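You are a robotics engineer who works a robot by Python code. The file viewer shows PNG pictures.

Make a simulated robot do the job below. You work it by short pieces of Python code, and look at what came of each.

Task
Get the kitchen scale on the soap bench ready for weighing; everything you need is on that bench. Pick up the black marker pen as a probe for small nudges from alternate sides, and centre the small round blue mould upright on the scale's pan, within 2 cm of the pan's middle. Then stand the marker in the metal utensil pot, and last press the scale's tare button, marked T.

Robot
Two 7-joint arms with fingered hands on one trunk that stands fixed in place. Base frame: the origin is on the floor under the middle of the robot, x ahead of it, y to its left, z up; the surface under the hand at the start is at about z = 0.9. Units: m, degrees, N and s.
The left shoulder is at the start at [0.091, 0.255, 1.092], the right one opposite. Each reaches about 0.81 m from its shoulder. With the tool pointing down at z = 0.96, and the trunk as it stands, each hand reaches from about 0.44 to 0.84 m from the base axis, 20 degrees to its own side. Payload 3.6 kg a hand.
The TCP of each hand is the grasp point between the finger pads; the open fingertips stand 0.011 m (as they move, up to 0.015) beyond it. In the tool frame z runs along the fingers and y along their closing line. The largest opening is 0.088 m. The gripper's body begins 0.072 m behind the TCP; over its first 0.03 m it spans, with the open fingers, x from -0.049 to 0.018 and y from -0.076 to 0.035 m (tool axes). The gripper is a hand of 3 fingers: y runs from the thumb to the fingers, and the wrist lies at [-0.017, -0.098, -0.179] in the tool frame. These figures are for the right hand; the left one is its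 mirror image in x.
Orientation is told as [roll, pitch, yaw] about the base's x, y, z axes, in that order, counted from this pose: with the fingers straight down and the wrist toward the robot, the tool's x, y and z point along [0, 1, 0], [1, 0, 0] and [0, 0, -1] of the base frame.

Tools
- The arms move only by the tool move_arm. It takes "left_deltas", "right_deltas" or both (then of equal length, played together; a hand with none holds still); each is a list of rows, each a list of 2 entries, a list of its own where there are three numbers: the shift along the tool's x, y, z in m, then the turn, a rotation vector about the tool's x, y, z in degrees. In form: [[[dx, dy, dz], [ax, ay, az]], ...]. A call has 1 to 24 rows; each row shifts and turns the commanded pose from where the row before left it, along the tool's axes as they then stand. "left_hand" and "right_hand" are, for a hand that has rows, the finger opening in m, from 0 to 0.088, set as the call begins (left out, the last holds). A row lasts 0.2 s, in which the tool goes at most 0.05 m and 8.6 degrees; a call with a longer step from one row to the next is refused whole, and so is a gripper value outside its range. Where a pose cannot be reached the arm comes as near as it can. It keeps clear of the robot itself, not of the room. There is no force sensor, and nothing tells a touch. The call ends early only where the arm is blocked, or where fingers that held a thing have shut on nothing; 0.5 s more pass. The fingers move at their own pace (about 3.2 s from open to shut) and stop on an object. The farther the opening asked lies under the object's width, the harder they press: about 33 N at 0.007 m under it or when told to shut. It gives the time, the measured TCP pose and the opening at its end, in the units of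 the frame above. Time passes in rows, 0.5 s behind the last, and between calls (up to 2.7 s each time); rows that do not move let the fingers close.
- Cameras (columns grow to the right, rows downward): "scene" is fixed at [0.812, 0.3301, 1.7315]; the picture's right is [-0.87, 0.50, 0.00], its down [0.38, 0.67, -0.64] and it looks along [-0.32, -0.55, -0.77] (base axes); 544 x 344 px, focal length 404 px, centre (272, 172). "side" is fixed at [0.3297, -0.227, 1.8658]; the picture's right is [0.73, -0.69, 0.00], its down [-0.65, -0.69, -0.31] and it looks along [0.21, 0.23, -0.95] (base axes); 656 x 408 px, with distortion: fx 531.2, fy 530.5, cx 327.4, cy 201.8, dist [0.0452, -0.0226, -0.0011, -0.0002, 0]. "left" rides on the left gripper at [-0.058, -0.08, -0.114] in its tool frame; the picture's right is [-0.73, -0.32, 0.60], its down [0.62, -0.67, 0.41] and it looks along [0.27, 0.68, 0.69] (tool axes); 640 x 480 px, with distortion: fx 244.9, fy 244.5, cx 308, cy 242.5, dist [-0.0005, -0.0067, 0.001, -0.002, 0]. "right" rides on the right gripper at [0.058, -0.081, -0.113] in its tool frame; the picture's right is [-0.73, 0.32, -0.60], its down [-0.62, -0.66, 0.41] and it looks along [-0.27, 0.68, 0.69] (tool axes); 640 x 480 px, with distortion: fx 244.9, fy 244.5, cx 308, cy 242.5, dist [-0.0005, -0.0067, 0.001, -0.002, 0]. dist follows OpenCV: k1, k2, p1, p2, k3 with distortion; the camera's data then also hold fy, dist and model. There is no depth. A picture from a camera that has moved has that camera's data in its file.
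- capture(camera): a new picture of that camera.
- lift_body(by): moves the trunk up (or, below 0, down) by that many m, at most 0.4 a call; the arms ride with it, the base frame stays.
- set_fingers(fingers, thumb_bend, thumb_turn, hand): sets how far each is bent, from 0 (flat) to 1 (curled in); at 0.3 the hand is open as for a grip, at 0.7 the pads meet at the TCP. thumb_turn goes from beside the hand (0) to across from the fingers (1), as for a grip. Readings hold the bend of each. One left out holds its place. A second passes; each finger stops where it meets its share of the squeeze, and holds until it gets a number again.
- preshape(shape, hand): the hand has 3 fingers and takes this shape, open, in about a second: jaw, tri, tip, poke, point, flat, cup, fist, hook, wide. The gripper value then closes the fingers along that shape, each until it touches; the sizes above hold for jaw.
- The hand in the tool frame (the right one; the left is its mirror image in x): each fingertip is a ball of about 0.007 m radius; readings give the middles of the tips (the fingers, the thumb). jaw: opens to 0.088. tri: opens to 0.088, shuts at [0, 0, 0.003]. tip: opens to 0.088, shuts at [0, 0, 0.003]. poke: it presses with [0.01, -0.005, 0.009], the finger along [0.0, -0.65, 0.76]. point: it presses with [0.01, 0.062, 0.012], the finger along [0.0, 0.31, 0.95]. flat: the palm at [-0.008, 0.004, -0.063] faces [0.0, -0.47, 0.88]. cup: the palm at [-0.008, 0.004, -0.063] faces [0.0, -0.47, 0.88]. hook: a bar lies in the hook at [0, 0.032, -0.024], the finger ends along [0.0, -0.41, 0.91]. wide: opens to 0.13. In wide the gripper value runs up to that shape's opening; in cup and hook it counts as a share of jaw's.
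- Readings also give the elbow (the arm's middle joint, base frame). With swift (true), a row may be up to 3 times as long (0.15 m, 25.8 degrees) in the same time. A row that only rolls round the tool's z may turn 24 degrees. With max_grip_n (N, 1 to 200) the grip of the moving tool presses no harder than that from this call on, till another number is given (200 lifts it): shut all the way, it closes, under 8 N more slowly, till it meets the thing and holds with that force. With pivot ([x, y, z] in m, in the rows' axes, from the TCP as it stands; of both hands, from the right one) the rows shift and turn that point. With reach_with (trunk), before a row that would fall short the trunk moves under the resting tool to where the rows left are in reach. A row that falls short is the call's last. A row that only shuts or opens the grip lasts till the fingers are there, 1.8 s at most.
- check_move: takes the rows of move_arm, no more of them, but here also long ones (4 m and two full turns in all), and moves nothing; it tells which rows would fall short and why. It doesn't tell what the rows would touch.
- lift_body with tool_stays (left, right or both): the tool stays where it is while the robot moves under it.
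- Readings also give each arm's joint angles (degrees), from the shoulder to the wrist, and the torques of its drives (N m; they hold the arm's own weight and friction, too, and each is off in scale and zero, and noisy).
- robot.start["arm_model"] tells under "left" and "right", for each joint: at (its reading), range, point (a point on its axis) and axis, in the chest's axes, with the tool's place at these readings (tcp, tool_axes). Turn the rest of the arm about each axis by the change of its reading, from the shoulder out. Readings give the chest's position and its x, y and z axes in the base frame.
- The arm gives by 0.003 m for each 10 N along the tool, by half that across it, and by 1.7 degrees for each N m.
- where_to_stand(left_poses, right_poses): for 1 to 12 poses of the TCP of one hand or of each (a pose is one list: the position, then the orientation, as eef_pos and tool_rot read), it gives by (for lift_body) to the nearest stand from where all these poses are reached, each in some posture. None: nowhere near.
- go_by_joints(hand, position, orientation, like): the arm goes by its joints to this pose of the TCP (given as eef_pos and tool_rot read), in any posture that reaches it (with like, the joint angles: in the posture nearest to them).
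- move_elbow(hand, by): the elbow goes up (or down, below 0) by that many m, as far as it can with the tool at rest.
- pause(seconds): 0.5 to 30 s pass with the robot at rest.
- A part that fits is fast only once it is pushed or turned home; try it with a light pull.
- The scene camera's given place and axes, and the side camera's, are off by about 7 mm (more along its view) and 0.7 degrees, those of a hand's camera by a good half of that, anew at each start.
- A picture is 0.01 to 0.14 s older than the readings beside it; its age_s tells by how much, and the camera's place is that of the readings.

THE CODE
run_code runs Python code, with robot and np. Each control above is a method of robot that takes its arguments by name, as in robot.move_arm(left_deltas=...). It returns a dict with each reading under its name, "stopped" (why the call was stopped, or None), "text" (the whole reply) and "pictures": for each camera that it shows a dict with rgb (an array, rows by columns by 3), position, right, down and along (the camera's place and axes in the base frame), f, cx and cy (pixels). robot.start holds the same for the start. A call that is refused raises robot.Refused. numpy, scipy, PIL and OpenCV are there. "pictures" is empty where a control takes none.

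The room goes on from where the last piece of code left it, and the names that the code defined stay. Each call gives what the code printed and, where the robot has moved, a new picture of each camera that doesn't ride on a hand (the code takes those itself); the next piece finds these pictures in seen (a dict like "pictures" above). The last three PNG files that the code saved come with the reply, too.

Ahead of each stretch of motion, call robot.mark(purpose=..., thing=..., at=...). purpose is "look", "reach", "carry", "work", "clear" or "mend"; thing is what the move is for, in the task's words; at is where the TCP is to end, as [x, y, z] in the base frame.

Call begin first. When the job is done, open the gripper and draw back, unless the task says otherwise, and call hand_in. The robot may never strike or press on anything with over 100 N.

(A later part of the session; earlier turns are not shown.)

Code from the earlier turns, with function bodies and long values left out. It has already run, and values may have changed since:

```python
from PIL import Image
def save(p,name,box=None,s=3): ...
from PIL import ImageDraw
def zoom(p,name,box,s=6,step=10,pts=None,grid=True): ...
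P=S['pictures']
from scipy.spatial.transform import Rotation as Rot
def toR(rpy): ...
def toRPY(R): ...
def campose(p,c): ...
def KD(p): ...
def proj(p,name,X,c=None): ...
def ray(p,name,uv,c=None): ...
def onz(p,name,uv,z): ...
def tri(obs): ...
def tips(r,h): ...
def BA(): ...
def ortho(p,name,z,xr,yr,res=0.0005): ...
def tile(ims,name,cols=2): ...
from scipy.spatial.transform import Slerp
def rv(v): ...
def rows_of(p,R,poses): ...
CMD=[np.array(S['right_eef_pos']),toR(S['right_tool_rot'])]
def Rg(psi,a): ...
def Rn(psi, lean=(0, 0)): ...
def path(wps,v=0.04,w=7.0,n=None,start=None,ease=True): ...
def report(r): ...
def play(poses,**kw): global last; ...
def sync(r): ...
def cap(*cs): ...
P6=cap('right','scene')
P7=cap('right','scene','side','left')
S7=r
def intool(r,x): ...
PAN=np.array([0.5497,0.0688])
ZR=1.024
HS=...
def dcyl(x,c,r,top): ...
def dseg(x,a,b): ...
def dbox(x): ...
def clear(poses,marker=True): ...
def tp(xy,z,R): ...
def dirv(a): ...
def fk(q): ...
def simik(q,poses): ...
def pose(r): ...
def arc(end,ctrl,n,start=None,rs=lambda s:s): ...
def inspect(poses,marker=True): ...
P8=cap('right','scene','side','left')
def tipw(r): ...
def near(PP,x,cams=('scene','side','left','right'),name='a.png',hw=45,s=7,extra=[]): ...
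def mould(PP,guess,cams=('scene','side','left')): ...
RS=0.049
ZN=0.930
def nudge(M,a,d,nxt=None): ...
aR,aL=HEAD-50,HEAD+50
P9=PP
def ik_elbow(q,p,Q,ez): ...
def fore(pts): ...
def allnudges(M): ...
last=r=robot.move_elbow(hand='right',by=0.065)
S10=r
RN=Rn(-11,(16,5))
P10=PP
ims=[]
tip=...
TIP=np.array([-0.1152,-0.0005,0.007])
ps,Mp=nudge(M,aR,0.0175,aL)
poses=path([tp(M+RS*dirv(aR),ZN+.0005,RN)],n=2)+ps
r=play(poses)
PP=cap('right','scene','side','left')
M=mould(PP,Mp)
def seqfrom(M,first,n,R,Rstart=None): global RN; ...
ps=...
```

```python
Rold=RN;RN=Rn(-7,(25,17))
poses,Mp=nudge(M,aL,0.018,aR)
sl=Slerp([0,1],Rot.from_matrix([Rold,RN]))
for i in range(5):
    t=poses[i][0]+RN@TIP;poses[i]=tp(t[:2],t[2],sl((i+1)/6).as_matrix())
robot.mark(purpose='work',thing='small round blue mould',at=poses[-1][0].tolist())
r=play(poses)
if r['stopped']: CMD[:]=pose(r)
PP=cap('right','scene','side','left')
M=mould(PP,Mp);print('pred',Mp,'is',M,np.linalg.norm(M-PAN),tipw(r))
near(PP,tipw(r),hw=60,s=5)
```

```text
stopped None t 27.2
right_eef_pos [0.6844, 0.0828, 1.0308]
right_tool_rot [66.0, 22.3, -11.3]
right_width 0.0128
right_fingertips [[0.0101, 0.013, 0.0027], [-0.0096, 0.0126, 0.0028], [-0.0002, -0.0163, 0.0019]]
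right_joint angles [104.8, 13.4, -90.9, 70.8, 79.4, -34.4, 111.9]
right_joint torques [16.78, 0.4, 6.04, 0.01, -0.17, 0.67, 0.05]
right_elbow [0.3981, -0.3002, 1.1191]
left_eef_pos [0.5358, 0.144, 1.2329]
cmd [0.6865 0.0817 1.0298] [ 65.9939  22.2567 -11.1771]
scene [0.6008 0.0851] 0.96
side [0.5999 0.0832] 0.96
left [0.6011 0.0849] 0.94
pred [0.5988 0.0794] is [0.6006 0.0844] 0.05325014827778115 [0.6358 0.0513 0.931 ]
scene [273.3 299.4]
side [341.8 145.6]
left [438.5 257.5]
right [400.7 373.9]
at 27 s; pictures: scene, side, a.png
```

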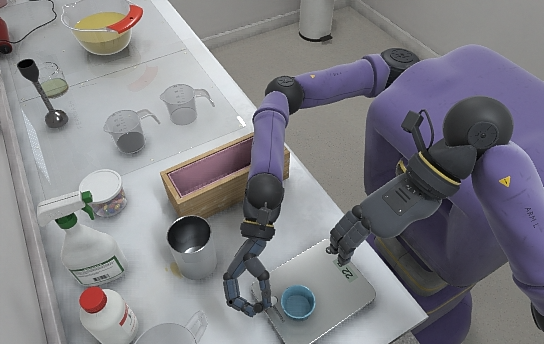

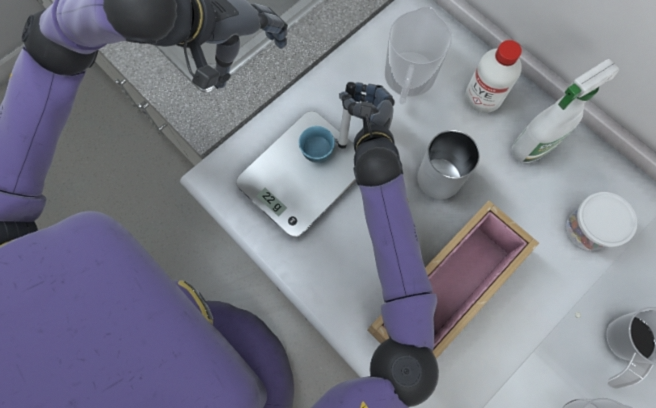

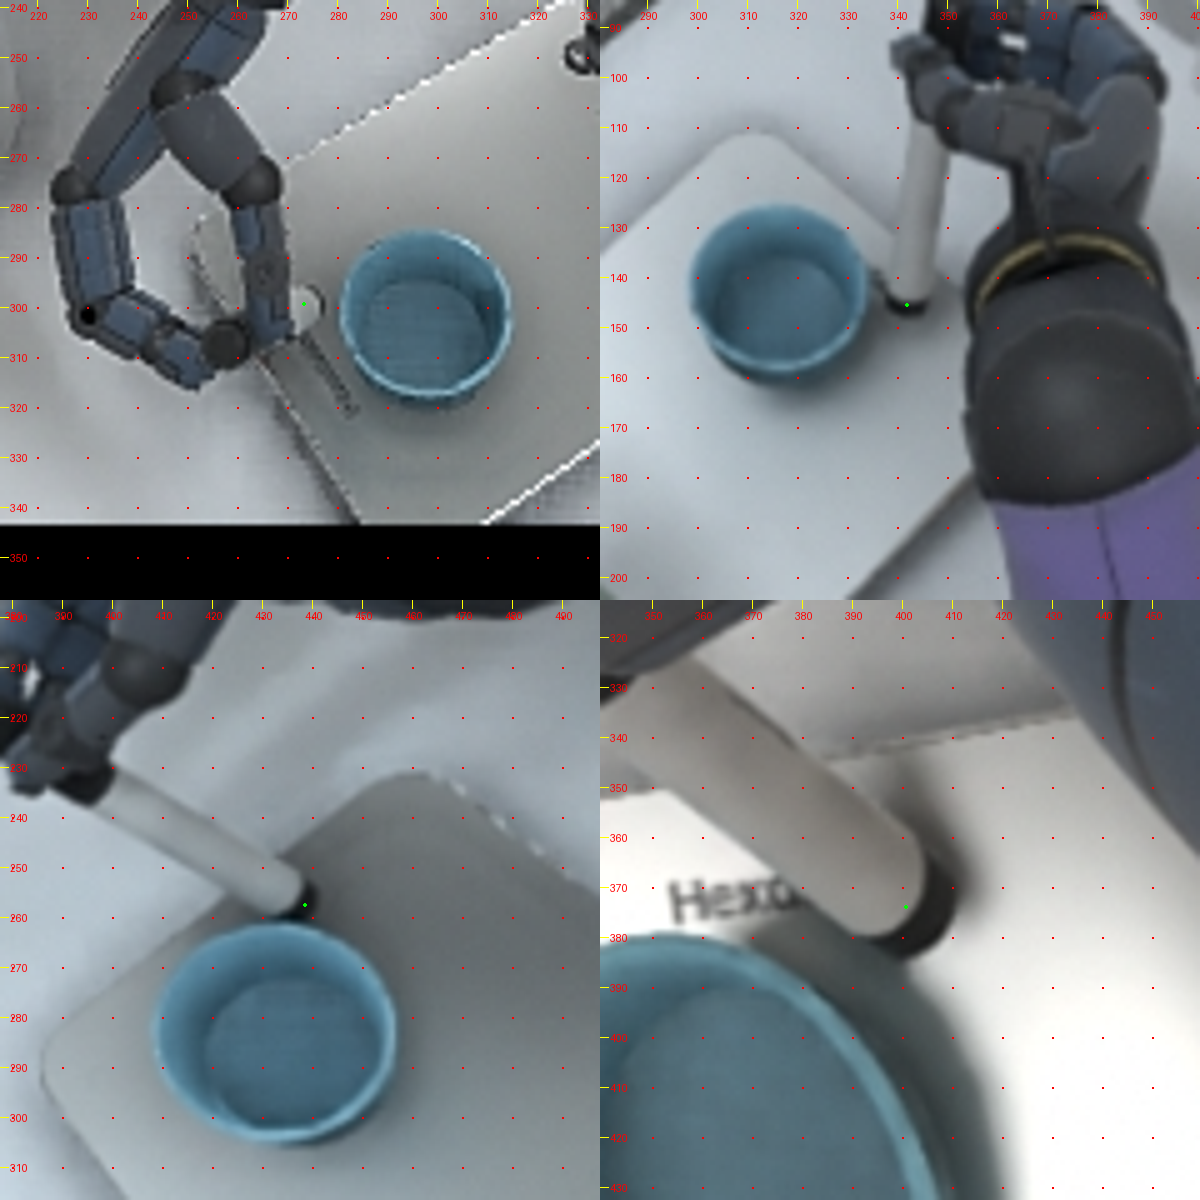

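```python
sync(r)
aR,aL=-33,62
RC=0.0388;p1,m1=nudge(M,aR,0.0168,aL)
RC=0.0350;p2,Mp=nudge(m1,aL,0.0185,aR)
poses=p1[:-1]+p2
o=simik(r['right_joint angles'],poses);J=np.array([j for j,_ in o]);print(J.min(0),J.max(0),min(fore(p) for _,p in o),clear(poses))
robot.mark(purpose='work',thing='small round blue mould',at=poses[-1][0].tolist())
r=play(poses)
if r['stopped']: CMD[:]=pose(r)
PP=cap('right','scene','side','left')
M=mould(PP,Mp);print('pred',Mp,'is',M,np.linalg.norm(M-PAN),tipw(r))
near(PP,tipw(r),hw=60,s=5)
```

```text
[104.3051   0.3594 -93.5217  59.9147  68.0038 -35.5595 111.2249] [106.5014  15.0955 -90.8201  75.5597  79.8004 -33.8434 128.9914] 0.111 {'pot': (0.083, 0, 16), 'jug': (0.049, 0, 8), 'box': (0.149, 20, 18), 'left': (0.051, 9, 19), 'lye': (0.185, 0, 10), 'spray': (0.23, 0, 15), 'pan': (0.01, 0, 22)}
stopped None t 31.9
right_eef_pos [0.6696, 0.0804, 1.0299]
right_tool_rot [66.0, 22.2, -11.4]
right_width 0.0127
right_fingertips [[0.0106, 0.0121, 0.0033], [-0.01, 0.0119, 0.0024], [-0.0004, -0.018, 0.0033]]
right_joint angles [106.4, 15.6, -93.5, 76.8, 75.4, -33.6, 119.3]
right_joint torques [16.18, -0.01, 6.65, -0.63, -0.06, 0.58, -0.03]
right_elbow [0.3964, -0.3072, 1.1225]
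left_eef_pos [0.536, 0.144, 1.2326]
cmd [0.6674 0.0822 1.0298] [ 65.9939  22.2567 -11.1771]
scene [0.5829 0.0797] 0.96
side [0.5827 0.0775] 0.95
left [0.5836 0.0789] 0.94
pred [0.5778 0.0772] is [0.5831 0.0787] 0.03479625900693619 [0.6211 0.0489 0.93  ]
scene [278.9 295.1]
side [337.2 151.5]
left [446.1 263.4]
right [401.9 369.9]
at 32 s; pictures: scene, side, a.png
```

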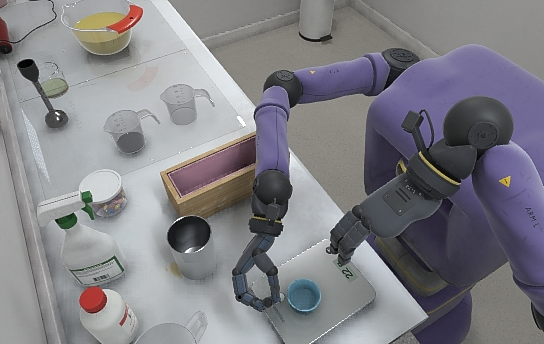

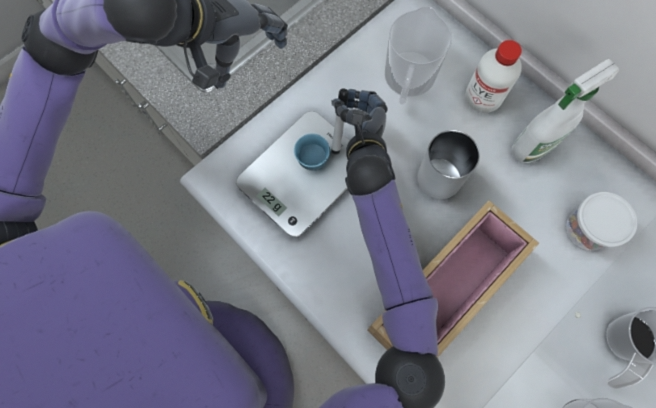

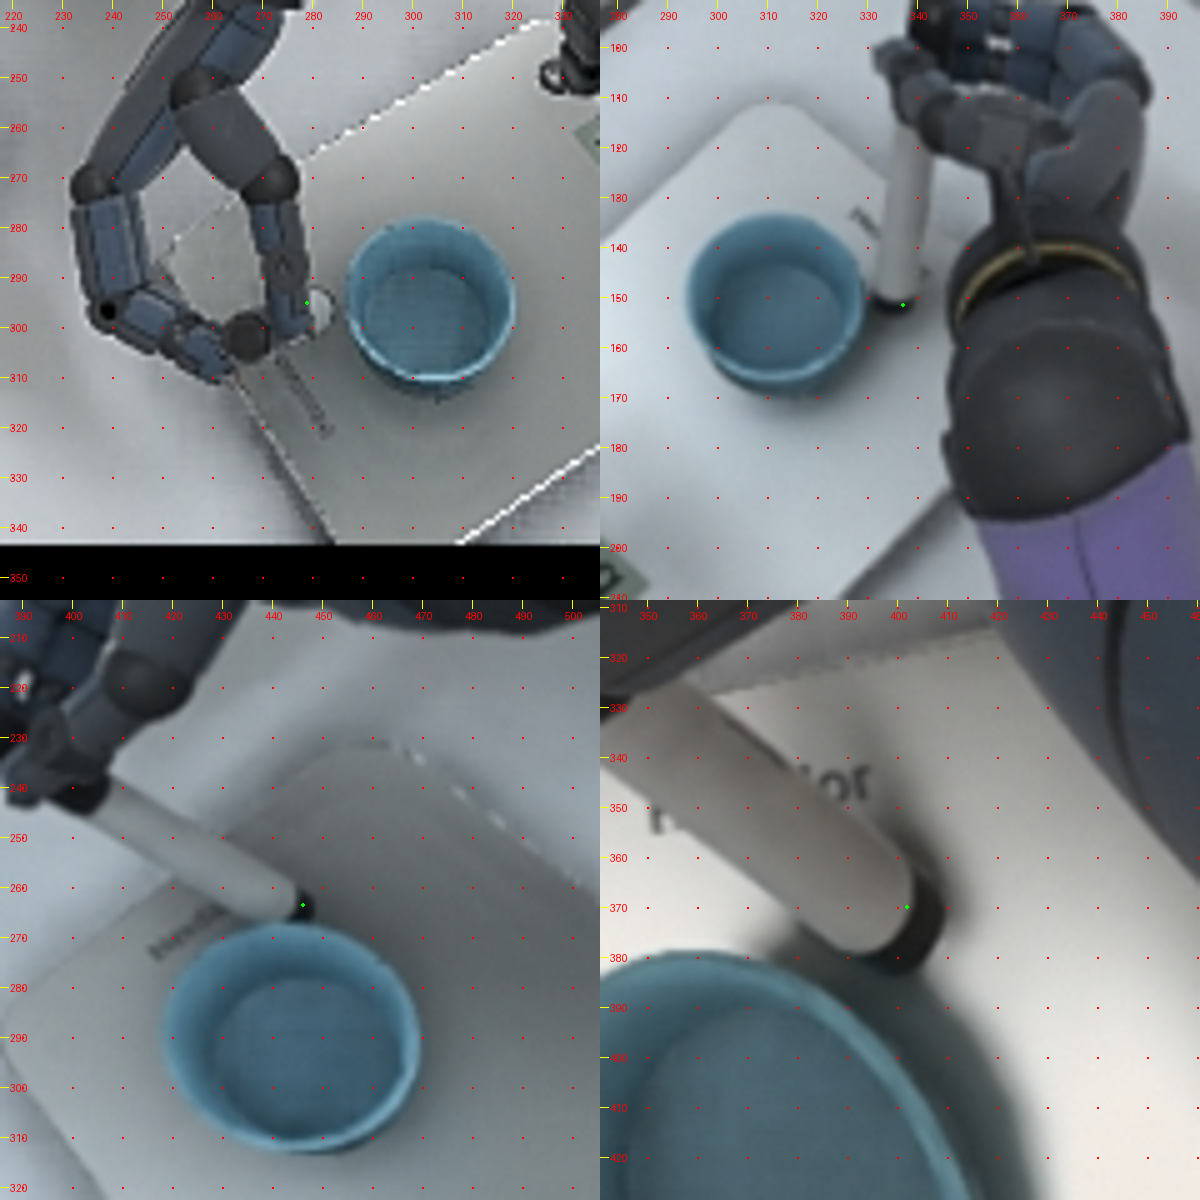

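```python
P13=PP
CMD[0]=(CMD[0]+np.array(r['right_eef_pos']))/2
aR,aL=-30,55
RC=0.0370;poses,Mp=nudge(M,aR,0.0175,aL)
robot.mark(purpose='work',thing='small round blue mould',at=poses[-1][0].tolist())
r=play(poses)
if r['stopped']: CMD[:]=pose(r)
PP=cap('right','scene','side','left');P14=PP
M=mould(PP,Mp);print('pred',Mp,'is',M,np.linalg.norm(M-PAN),tipw(r))
near(PP,tipw(r),hw=60,s=5)
def grips(L_):
    ims=[]
    for Q in L_:
        g=dict(rgb=(255*(Q['right']['rgb']/255.)**0.55).astype(np.uint8))
        zoom(g,'b.png',(250,235,330,335),6);ims.append(Image.open('b.png').copy())
    tile(ims,'b.png',3)
grips((P10,P13,P14))
```

```text
stopped None t 35.2
right_eef_pos [0.6449, 0.1576, 1.0295]
right_tool_rot [66.0, 22.3, -11.4]
right_width 0.0134
right_fingertips [[0.0106, 0.0121, 0.0033], [-0.01, 0.0119, 0.0024], [-0.0004, -0.018, 0.0033]]
right_joint angles [107.4, 4.7, -94.2, 72.5, 68.0, -35.6, 130.4]
right_joint torques [16.02, 0.52, 6.29, -0.57, -0.19, 0.62, -0.02]
right_elbow [0.3999, -0.2512, 1.1271]
left_eef_pos [0.5359, 0.1444, 1.2328]
cmd [0.6445 0.1593 1.0298] [ 65.9939  22.2567 -11.1771]
scene [0.5647 0.0883] 0.64
side [0.5647 0.088 ] 0.5
left [0.5677 0.0871] 0.95
pred [0.5679 0.0874] is [0.5677 0.0871] 0.025691231465711437 [0.5962 0.1261 0.9297]
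scene [310.  321.8]
side [300.2 133.2]
left [414.9 303.3]
right [401.6 370.8]
at 35 s; pictures: scene, side, a.png, b.png
```

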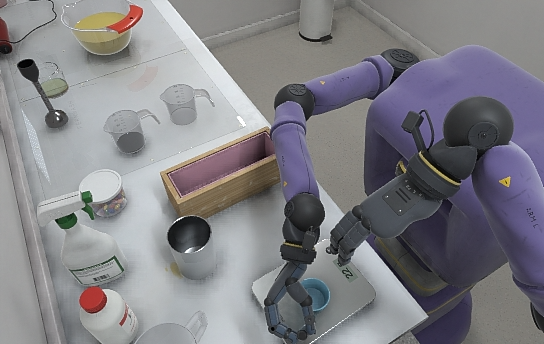

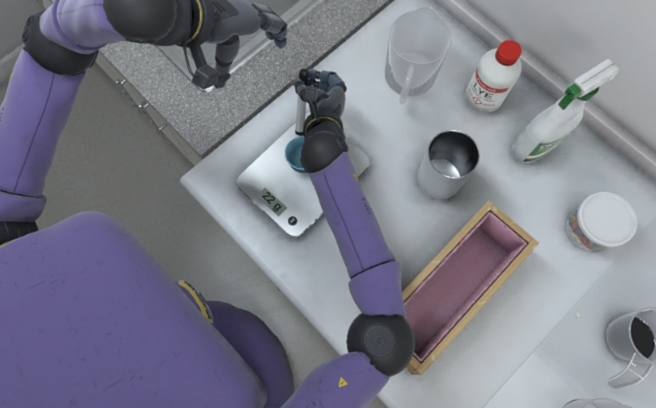

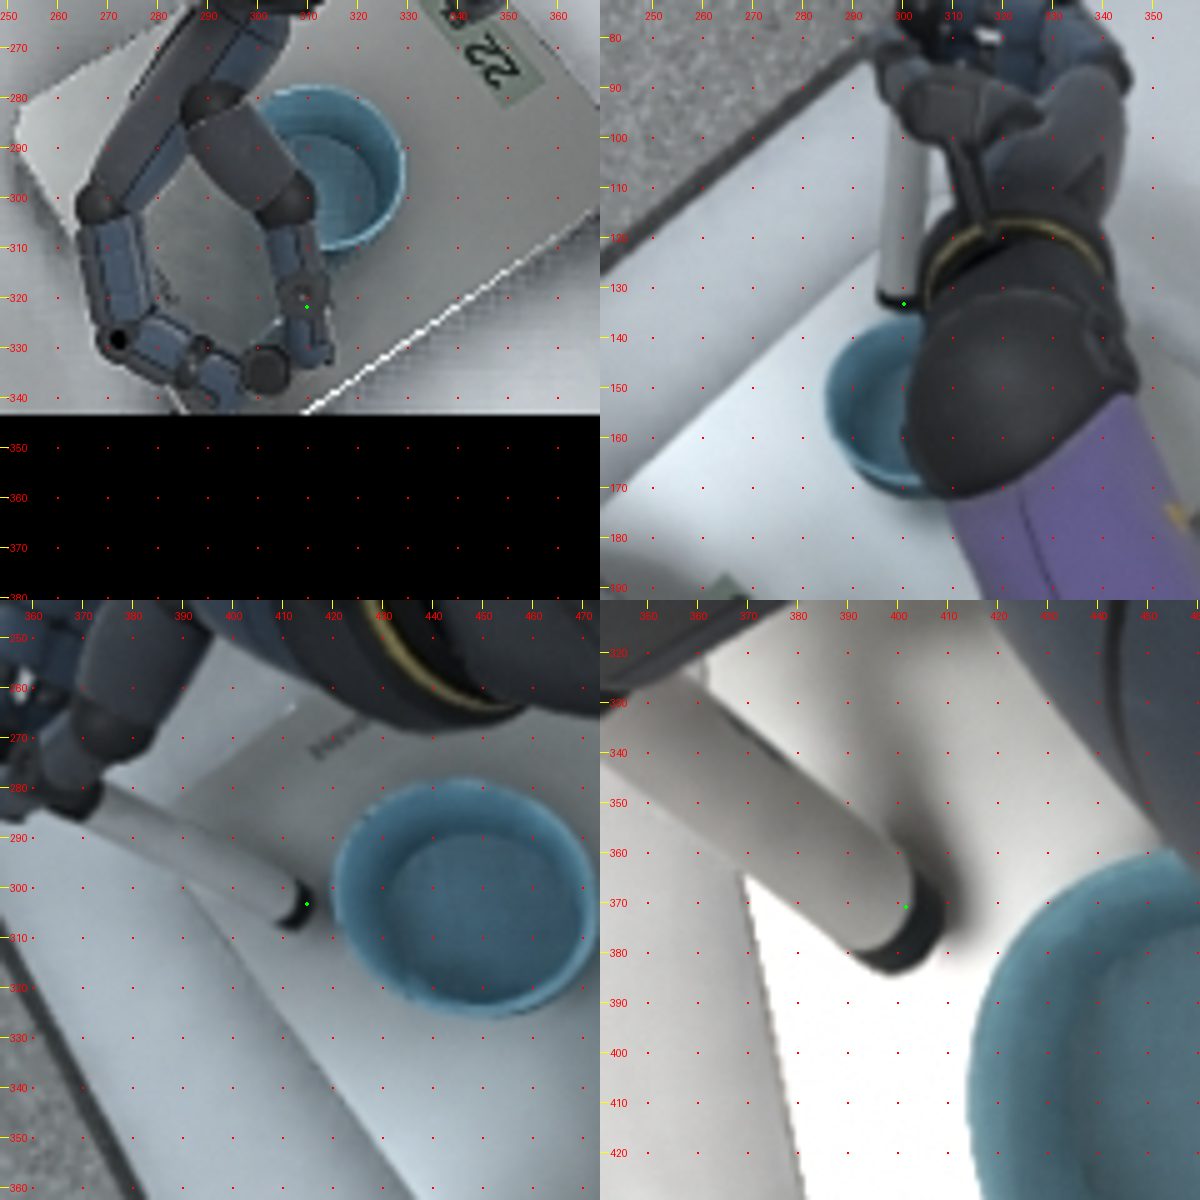

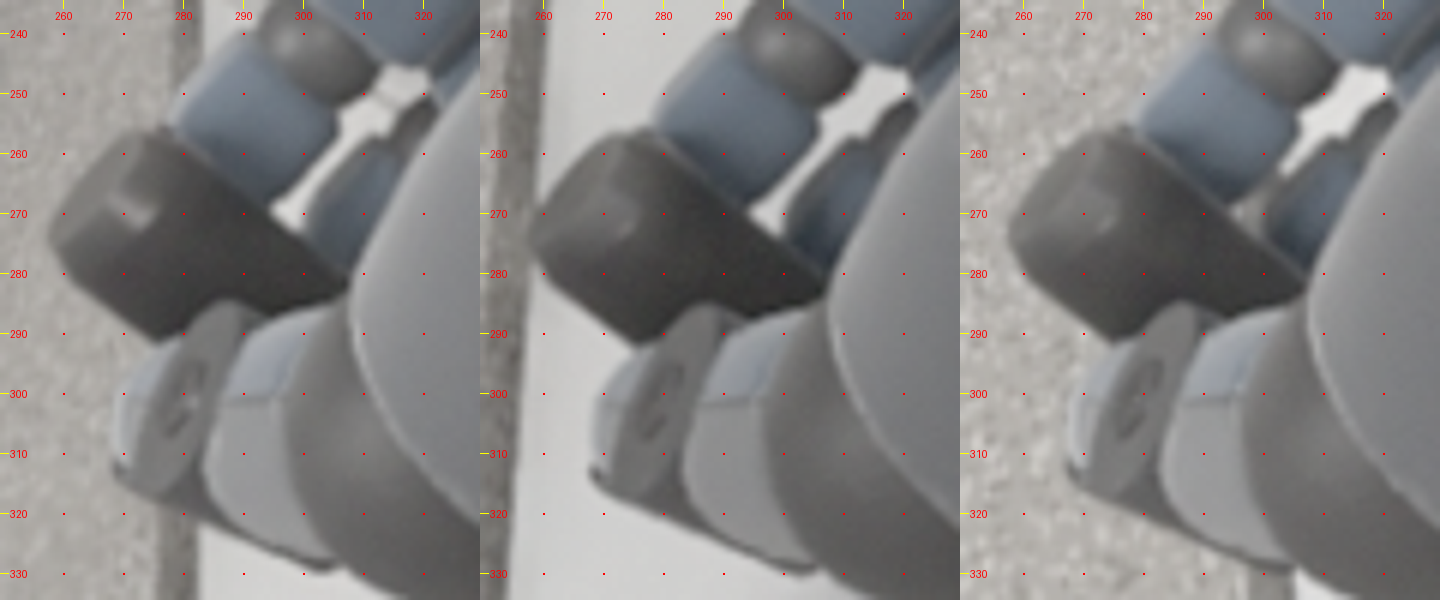

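```python
CMD[0]=(CMD[0]+np.array(r['right_eef_pos']))/2
aL=53;RC=0.0340
poses,Mp=nudge(M,aL,0.021)
poses+=[tp(Mp+dirv(aL)*.043,.932,RN),tp(Mp+dirv(aL-6)*.052,.945,RN),tp(Mp+dirv(aL-18)*.058,.962,RN),tp(Mp+dirv(aL-26)*.061,.970,RN)]
robot.mark(purpose='work',thing='small round blue mould',at=poses[-1][0].tolist())
r=play(poses)
if r['stopped']: CMD[:]=pose(r)
PP=cap('right','scene','side','left');P15=PP;S15=r
M=mould(PP,Mp);print('pred',Mp,'is',M,np.linalg.norm(M-PAN),tipw(r))
near(PP,tipw(r),hw=45,s=7)
tile([ortho(PP[c],c,0.9182,(0.42,0.70),(-0.05,0.19),0.0004) for c in ['scene','left']],'b.png')
```

```text
stopped None t 37.5
right_eef_pos [0.6586, 0.1288, 1.0698]
right_tool_rot [65.8, 22.3, -11.4]
right_width 0.0134
right_fingertips [[0.0106, 0.0121, 0.0033], [-0.01, 0.0119, 0.0024], [-0.0004, -0.018, 0.0033]]
right_joint angles [110.4, 8.1, -91.7, 71.7, 77.0, -37.8, 121.4]
right_joint torques [16.25, 0.04, 6.22, -0.68, -0.27, 0.66, 0.08]
right_elbow [0.3986, -0.2691, 1.1449]
left_eef_pos [0.5359, 0.1443, 1.2327]
cmd [0.6579 0.1297 1.0698] [ 65.9939  22.2567 -11.1771]
scene [0.5555 0.0724] 0.94
side [0.5551 0.0698] 0.95
left [0.5568 0.0719] 0.96
pred [0.555  0.0704] is [0.5558 0.0714] 0.00661863708074921 [0.6099 0.097  0.9701]
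scene [297.1 304.8]
side [315.2 129.6]
left [417.8 278.7]
right [401.  371.2]
at 38 s; pictures: scene, side, a.png, b.png
```

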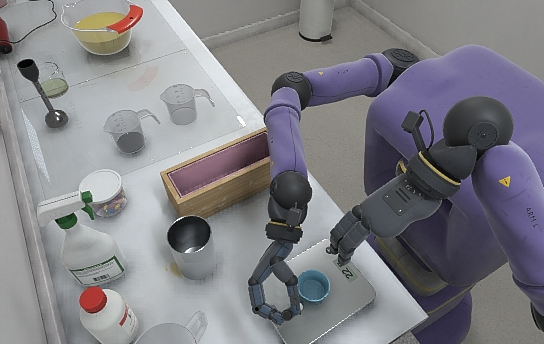

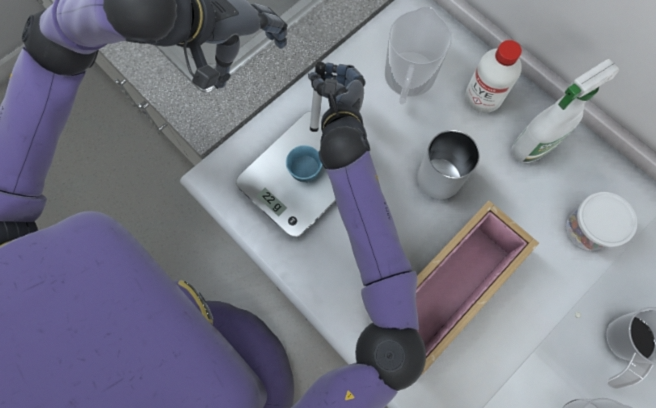

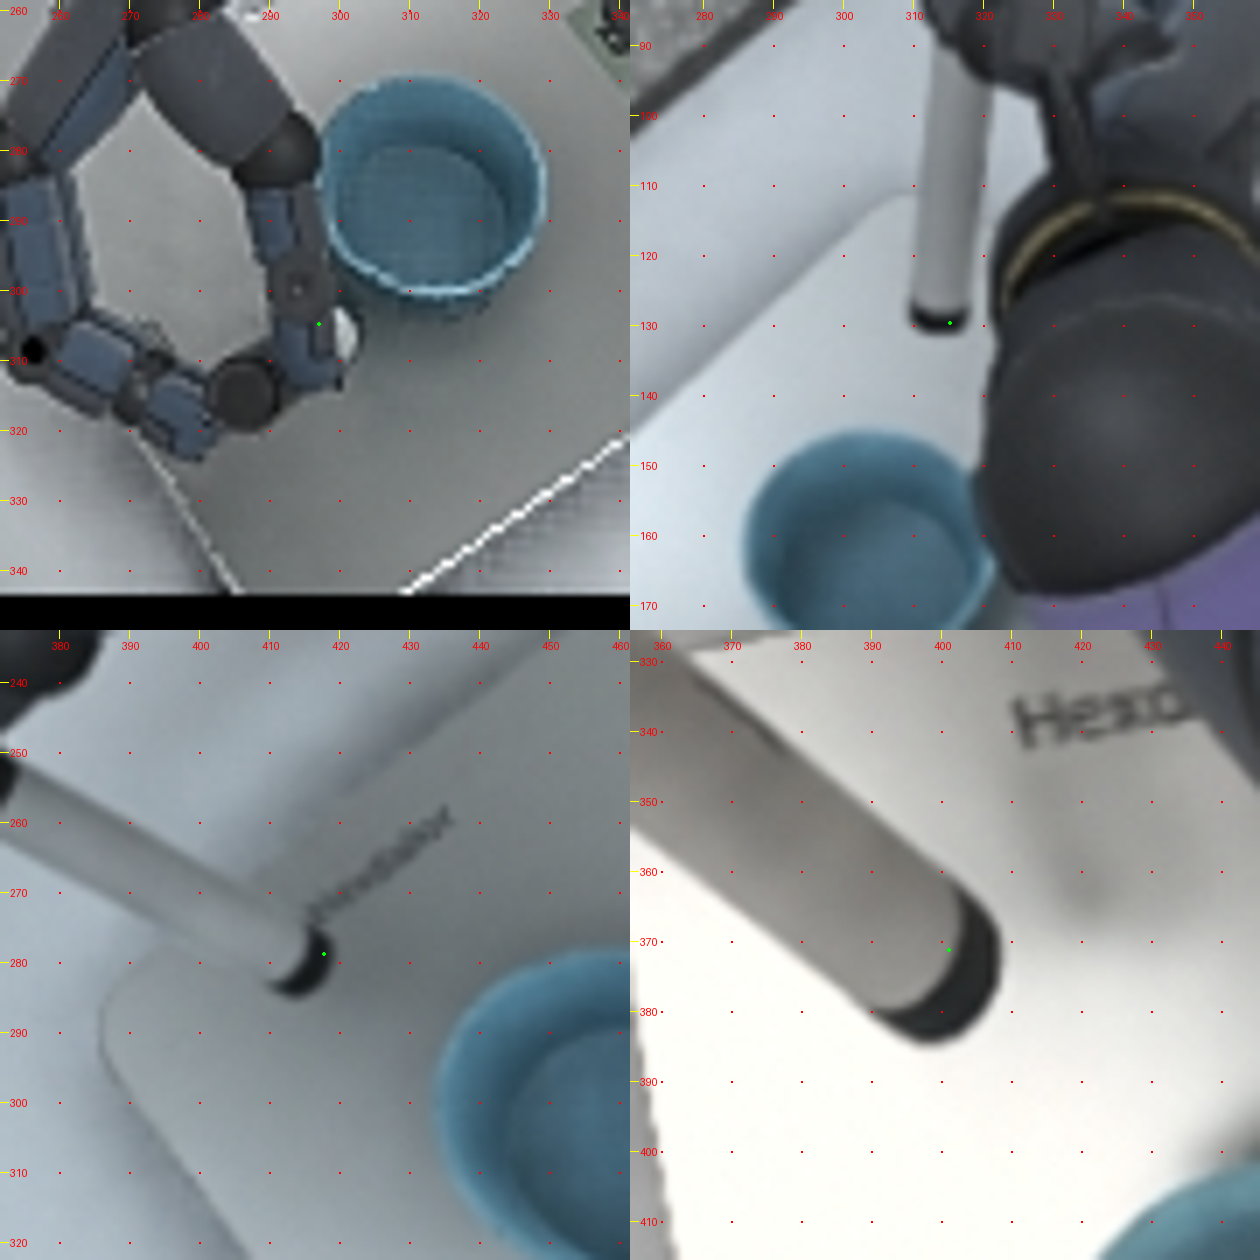

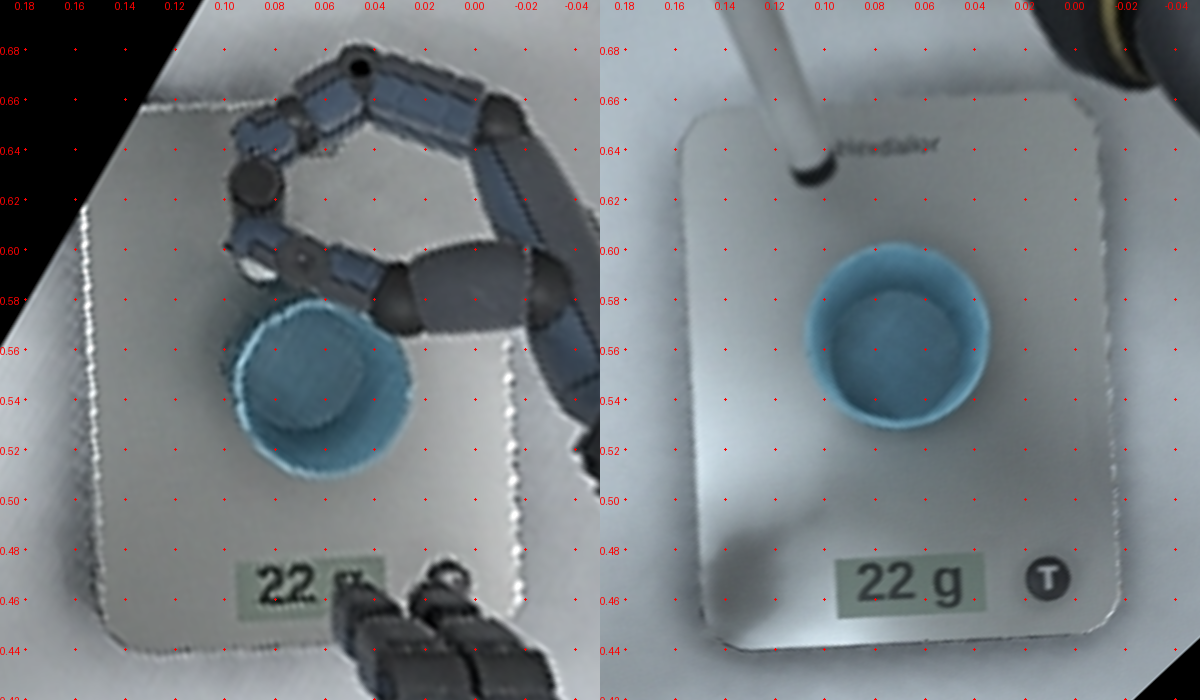

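```python
tip=tri([(P15['scene'],'scene',(299,306.3)),(P15['side'],'side',(313.7,128.8)),(P15['left'],'left',(415,280.5)),(P15['right'],'right',(399,375))])
print(tip,intool(S15,tip))
TIP=np.array([-0.115,-0.0015,0.0105])
def overlay(Q,c,rr,hw=55,s=7):
    p,R=pose(rr);u0,v0=proj(Q[c],c,p+R@[-.02,-.01,-.06])[0].astype(int);box=(u0-hw,v0-hw,u0+hw,v0+hw)
    g=(255*(Q[c]['rgb']/255.)**0.7).astype(np.uint8)
    im=Image.fromarray(g).crop(box).resize((2*hw*s,2*hw*s),Image.BICUBIC);d=ImageDraw.Draw(im)
    for cc,rad in HS:
        x=p+R@np.array(cc);uv=(proj(Q[c],c,x)[0]-box[:2]+.5)*s;rp=rad*Q[c]['f']/((x-Q[c]['position'])@Q[c]['along'])*s
        d.ellipse([uv[0]-rp,uv[1]-rp,uv[0]+rp,uv[1]+rp],outline=(0,255,0))
    return im
tile([overlay(P7,'scene',S7),overlay(P7,'side',S7),overlay(P15,'scene',S15),overlay(P10,'left',S10,96,4)],'a.png')
tile([ortho(P[c],c,z,(0.66,0.81),(-0.195,-0.045),0.0004) for z in (0.902,1.024) for c in ['scene','side','left','right']],'b.png',4)
save(P15['right'],'c.png',None,1.5)
```

```text
[0.6087 0.1006 0.9702] [-0.1145 -0.0023  0.0103]
at 38 s; pictures: a.png, b.png, c.png
```

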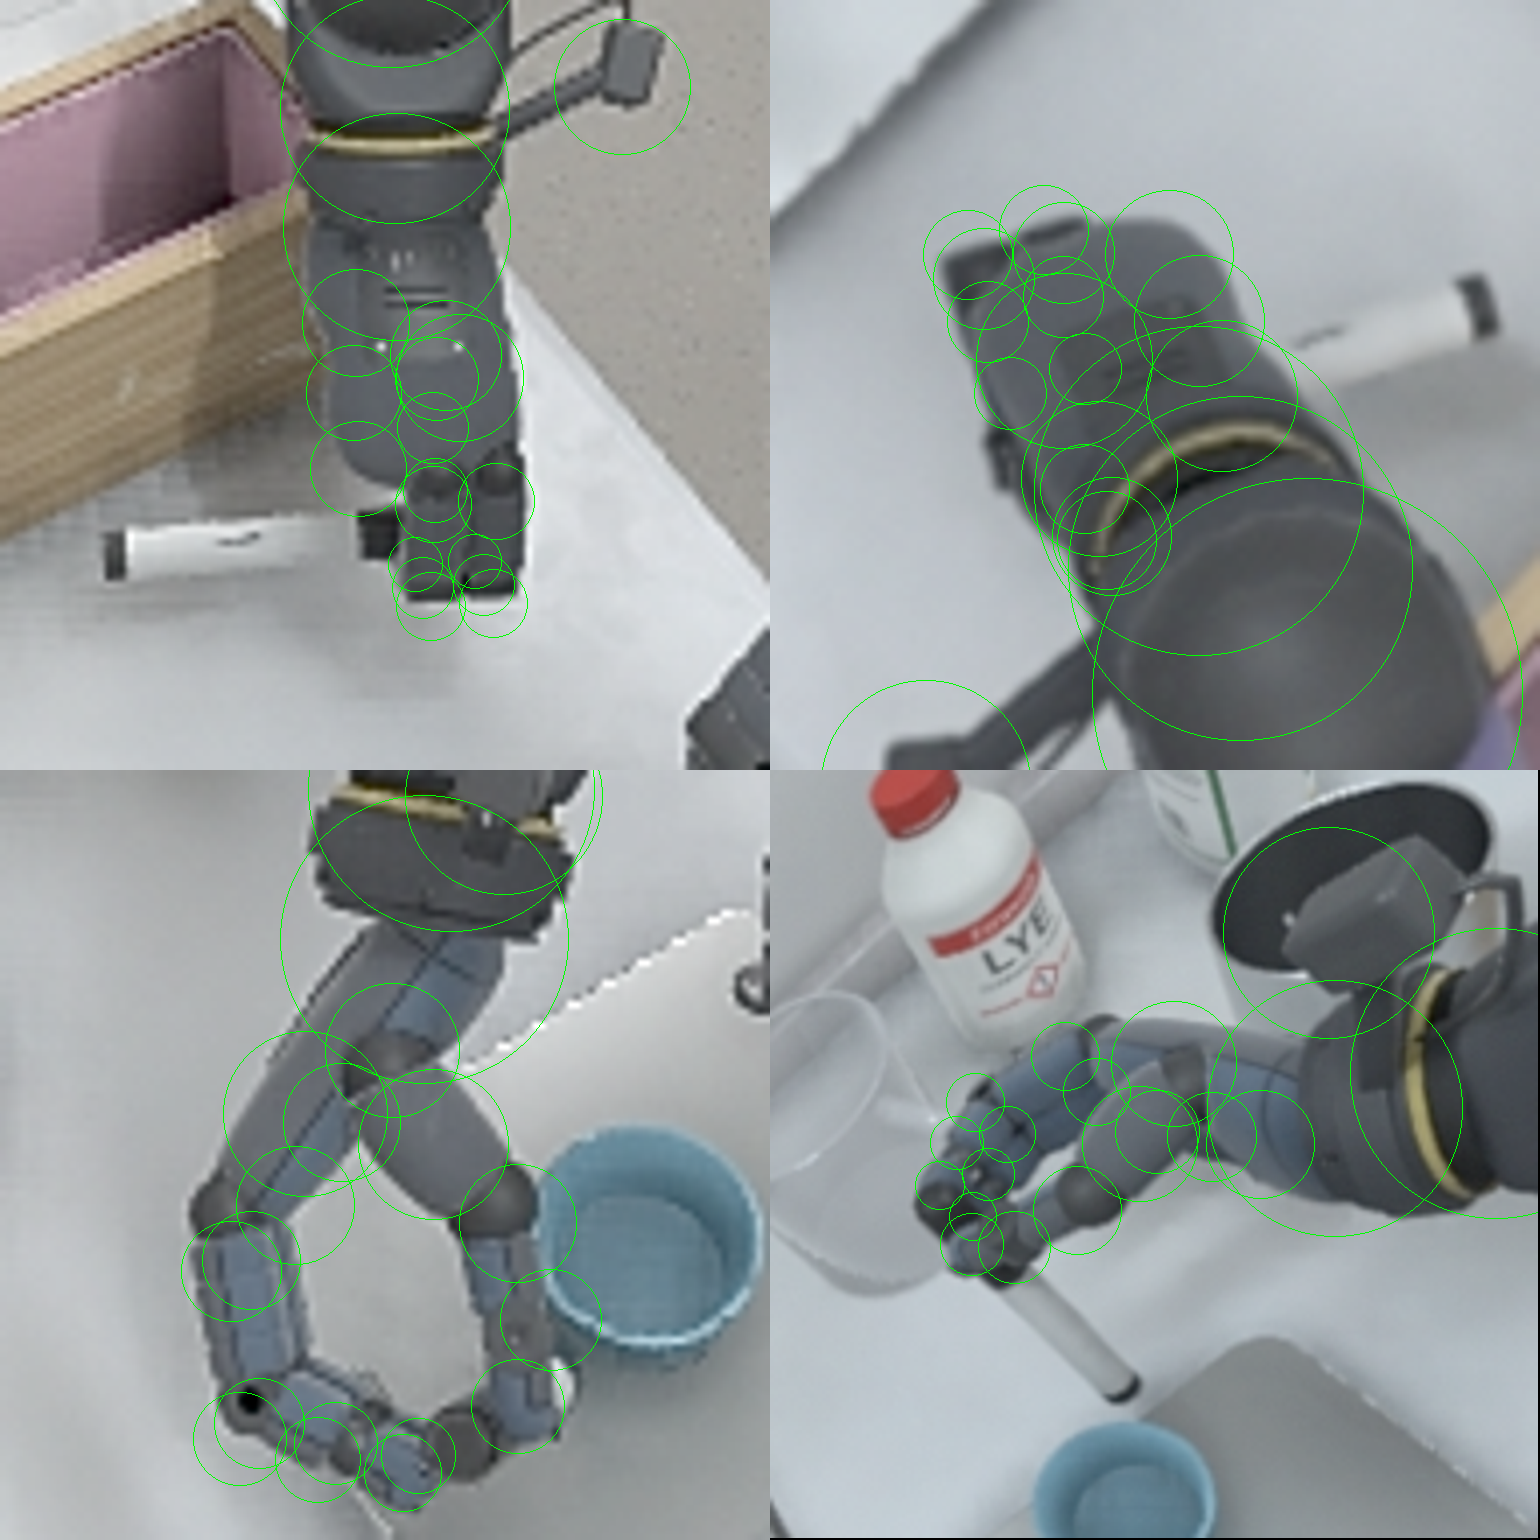

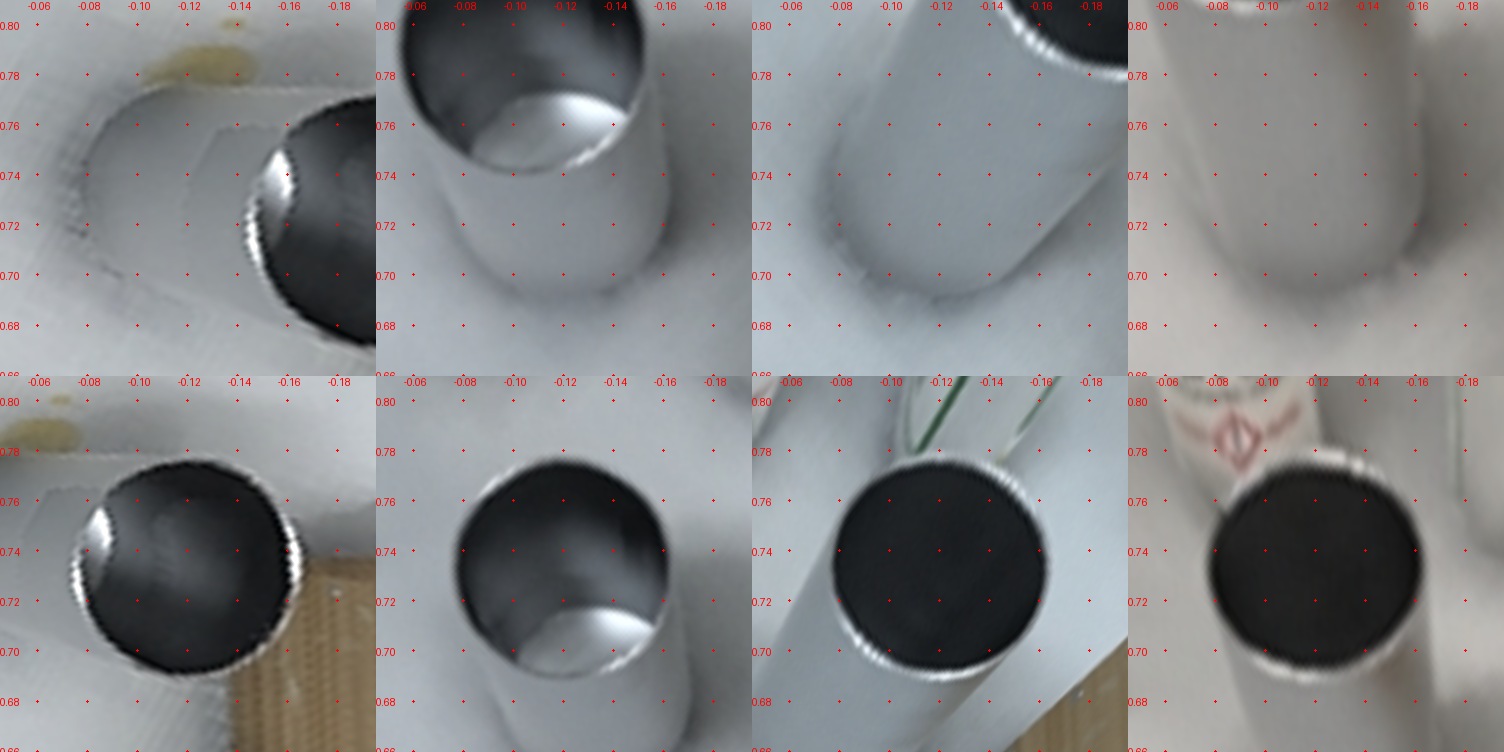

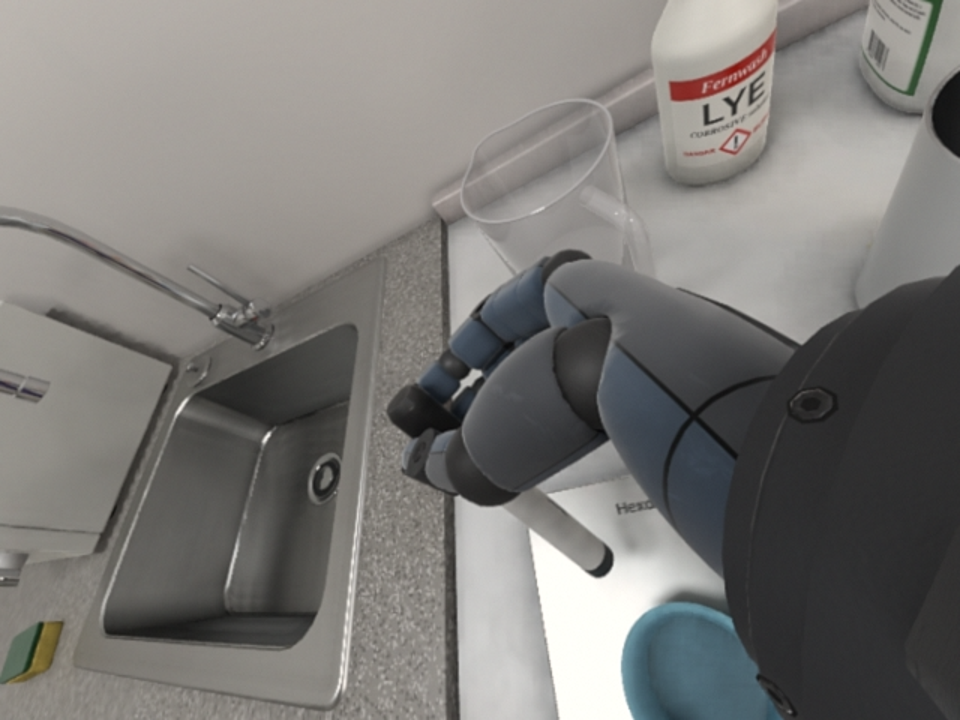

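```python
POT=np.array([0.7338,-0.1197])
HC=np.array([c for c,_ in HS]+[[-.01,.037,-.038],[-.027,.028,-.06]]);HR=np.array([r_ for _,r_ in HS]+[.011,.012])
def potclear(p,R):
    x=p+HC@R.T;a=np.abs(np.linalg.norm(x[:,:2]-POT,axis=1)-.0432);b=np.maximum(x[:,2]-ZR,0)
    return (np.hypot(a,b)-HR-.001).min()
def potpose(ps,mag,ldir,off=0.026):
    R=Rn(ps,mag*dirv(ldir));d=(R@TIP)[:2];e=d/np.linalg.norm(d)
    xy=POT+e*off-d
    z=1.09
    while potclear(np.r_[xy,z-.0005],R)>0.004 and z>1.0: z-=.0005
    return np.r_[xy,z],R
res=[]
for ps in (-5,-15,-25,-35,-45):
  for mag in (16,22,28):
    for ldir in (30,55,80):
        p,R=potpose(ps,mag,ldir)
        up=tp(POT,1.045,R)
        o=simik(last['right_joint angles'],path([up,(p,R)],n=6))
        j,pts=o[-1]
        print(ps,mag,ldir,(p-np.r_[POT,0]).round(3),'tipz',(p+R@TIP)[2].round(3),j[4:].round(0),'j6max',max(a[5] for a,_ in o).round(0),'elb',pts[3][2].round(3),'wr',pts[5].round(3),'fore',fore(pts))
```

```text
-5 16 30 [0.005 0.002 1.054] tipz 0.943 [110. -34.  57.] j6max -34.0 elb 1.052 wr [ 0.63  -0.286  1.097] fore 0.071
-5 16 55 [0.002 0.002 1.049] tipz 0.937 [107. -33.  53.] j6max -33.0 elb 1.055 wr [ 0.626 -0.283  1.098] fore 0.073
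-5 16 80 [0.    0.002 1.043] tipz 0.931 [107. -30.  47.] j6max -30.0 elb 1.048 wr [ 0.622 -0.283  1.088] fore 0.066
-5 22 30 [0.015 0.007 1.055] tipz 0.948 [109. -41.  59.] j6max -39.0 elb 1.069 wr [ 0.645 -0.278  1.117] fore 0.081
-5 22 55 [0.009 0.011 1.05 ] tipz 0.941 [105. -38.  57.] j6max -38.0 elb 1.074 wr [ 0.637 -0.269  1.119] fore 0.086
-5 22 80 [0.003 0.013 1.042] tipz 0.933 [103. -32.  52.] j6max -32.0 elb 1.067 wr [ 0.626 -0.266  1.105] fore 0.081
-5 28 30 [0.025 0.012 1.056] tipz 0.953 [120. -66.  19.] j6max -40.0 elb 1.162 wr [ 0.661 -0.27   1.135] fore 0.133
-5 28 55 [0.016 0.02  1.052] tipz 0.948 [104. -44.  58.] j6max -40.0 elb 1.093 wr [ 0.648 -0.253  1.141] fore 0.099
-5 28 80 [0.005 0.024 1.043] tipz 0.939 [ 99. -35.  55.] j6max -35.0 elb 1.086 wr [ 0.629 -0.248  1.124] fore 0.095
-15 16 30 [0.004 0.002 1.052] tipz 0.94 [ 87. -22.  90.] j6max -22.0 elb 1.082 wr [ 0.601 -0.264  1.099] fore 0.089
-15 16 55 [0.002 0.002 1.047] tipz 0.935 [ 81. -20.  90.] j6max -20.0 elb 1.084 wr [ 0.598 -0.261  1.095] fore 0.088
-15 16 80 [0.    0.001 1.041] tipz 0.929 [ 74. -15.  91.] j6max -15.0 elb 1.08 wr [ 0.594 -0.262  1.081] fore 0.079
-15 22 30 [0.014 0.006 1.053] tipz 0.945 [ 92. -30.  86.] j6max -30.0 elb 1.092 wr [ 0.617 -0.256  1.12 ] fore 0.101
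-15 22 55 [0.009 0.011 1.046] tipz 0.938 [ 84. -27.  87.] j6max -27.0 elb 1.097 wr [ 0.609 -0.247  1.115] fore 0.102
-15 22 80 [0.003 0.013 1.04 ] tipz 0.931 [ 73. -20.  91.] j6max -20.0 elb 1.093 wr [ 0.597 -0.246  1.097] fore 0.093
-15 28 30 [0.024 0.011 1.055] tipz 0.952 [ 95. -38.  83.] j6max -38.0 elb 1.103 wr [ 0.634 -0.247  1.14 ] fore 0.11
-15 28 55 [0.015 0.02  1.049] tipz 0.945 [ 87. -34.  83.] j6max -34.0 elb 1.11 wr [ 0.62  -0.232  1.137] fore 0.116
-15 28 80 [0.005 0.024 1.039] tipz 0.935 [ 73. -25.  90.] j6max -25.0 elb 1.107 wr [ 0.6   -0.228  1.112] fore 0.107
-25 16 30 [0.003 0.001 1.05 ] tipz 0.938 [ 49. -27. 131.] j6max -27.0 elb 1.092 wr [ 0.577 -0.237  1.099] fore 0.093
-25 16 55 [0.001 0.001 1.044] tipz 0.932 [ 41. -26. 131.] j6max -26.0 elb 1.086 wr [ 0.574 -0.235  1.09 ] fore 0.086
-25 16 80 [0.    0.001 1.039] tipz 0.927 [ 29. -25. 133.] j6max -25.0 elb 1.068 wr [ 0.57  -0.236  1.073] fore 0.068
-25 22 30 [0.013 0.006 1.051] tipz 0.942 [ 63. -30. 121.] j6max -30.0 elb 1.114 wr [ 0.593 -0.229  1.12 ] fore 0.114
-25 22 55 [0.008 0.011 1.043] tipz 0.934 [ 52. -29. 123.] j6max -29.0 elb 1.109 wr [ 0.584 -0.221  1.109] fore 0.107
-25 22 80 [0.002 0.013 1.038] tipz 0.929 [ 34. -28. 129.] j6max -28.0 elb 1.088 wr [ 0.573 -0.221  1.086] fore 0.084
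-25 28 30 [0.023 0.011 1.053] tipz 0.949 [ 76. -35. 111.] j6max -35.0 elb 1.126 wr [ 0.61  -0.22   1.141] fore 0.129
-25 28 55 [0.015 0.019 1.045] tipz 0.941 [ 62. -33. 115.] j6max -33.0 elb 1.128 wr [ 0.595 -0.206  1.129] fore 0.126
-25 28 80 [0.004 0.024 1.04 ] tipz 0.935 [ 40. -31. 124.] j6max -31.0 elb 1.109 wr [ 0.576 -0.204  1.103] fore 0.101
-35 16 30 [0.002 0.001 1.048] tipz 0.936 [ 30. -38. 152.] j6max -37.0 elb 1.101 wr [ 0.558 -0.207  1.097] fore 0.095
-35 16 55 [0.001 0.001 1.042] tipz 0.93 [ 22. -39. 152.] j6max -37.0 elb 1.093 wr [ 0.554 -0.205  1.084] fore 0.083
-35 16 80 [0.    0.001 1.039] tipz 0.927 [ 11. -38. 154.] j6max -37.0 elb 1.075 wr [ 0.551 -0.207  1.065] fore 0.064
-35 22 30 [0.013 0.006 1.048] tipz 0.94 [ 43. -39. 144.] j6max -39.0 elb 1.125 wr [ 0.574 -0.199  1.118] fore 0.116
-35 22 55 [0.008 0.01  1.041] tipz 0.932 [ 32. -40. 145.] j6max -39.0 elb 1.116 wr [ 0.565 -0.192  1.101] fore 0.101
-35 22 80 [0.002 0.013 1.041] tipz 0.932 [ 16. -40. 149.] j6max -39.0 elb 1.096 wr [ 0.554 -0.192  1.079] fore 0.079
-35 28 30 [0.023 0.011 1.05 ] tipz 0.947 [ 57. -40. 134.] j6max -40.0 elb 1.143 wr [ 0.591 -0.189  1.139] fore 0.138
-35 28 55 [0.014 0.019 1.04 ] tipz 0.936 [ 42. -41. 138.] j6max -40.0 elb 1.136 wr [ 0.575 -0.177  1.118] fore 0.119
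-35 28 80 [0.004 0.024 1.042] tipz 0.938 [ 22. -42. 144.] j6max -39.0 elb 1.116 wr [ 0.556 -0.176  1.093] fore 0.095
-45 16 30 [0.002 0.001 1.045] tipz 0.933 [ 23. -51. 165.] j6max -39.0 elb 1.117 wr [ 0.545 -0.174  1.093] fore 0.096
-45 16 55 [0.001 0.001 1.04 ] tipz 0.928 [ 15. -52. 164.] j6max -39.0 elb 1.109 wr [ 0.541 -0.173  1.077] fore 0.081
-45 16 80 [0.    0.001 1.041] tipz 0.928 [  4. -52. 166.] j6max -39.0 elb 1.093 wr [ 0.538 -0.175  1.059] fore 0.063
-45 22 30 [0.012 0.006 1.045] tipz 0.936 [ 34. -50. 158.] j6max -40.0 elb 1.138 wr [ 0.56  -0.166  1.112] fore 0.116
-45 22 55 [0.008 0.01  1.038] tipz 0.929 [ 23. -52. 159.] j6max -40.0 elb 1.128 wr [ 0.55  -0.16   1.091] fore 0.098
-45 22 80 [0.002 0.013 1.044] tipz 0.935 [  9. -53. 161.] j6max -39.0 elb 1.111 wr [ 0.54  -0.161  1.071] fore 0.079
-45 28 30 [0.022 0.011 1.047] tipz 0.943 [ 46. -50. 149.] j6max -41.0 elb 1.156 wr [ 0.577 -0.156  1.133] fore 0.138
-45 28 55 [0.014 0.02  1.039] tipz 0.934 [ 31. -52. 152.] j6max -40.0 elb 1.147 wr [ 0.56  -0.146  1.107] fore 0.117
-45 28 80 [0.004 0.024 1.045] tipz 0.94 [ 13. -54. 156.] j6max -39.0 elb 1.128 wr [ 0.542 -0.147  1.081] fore 0.093
at 38 s; pictures: none, as the robot has not moved
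```

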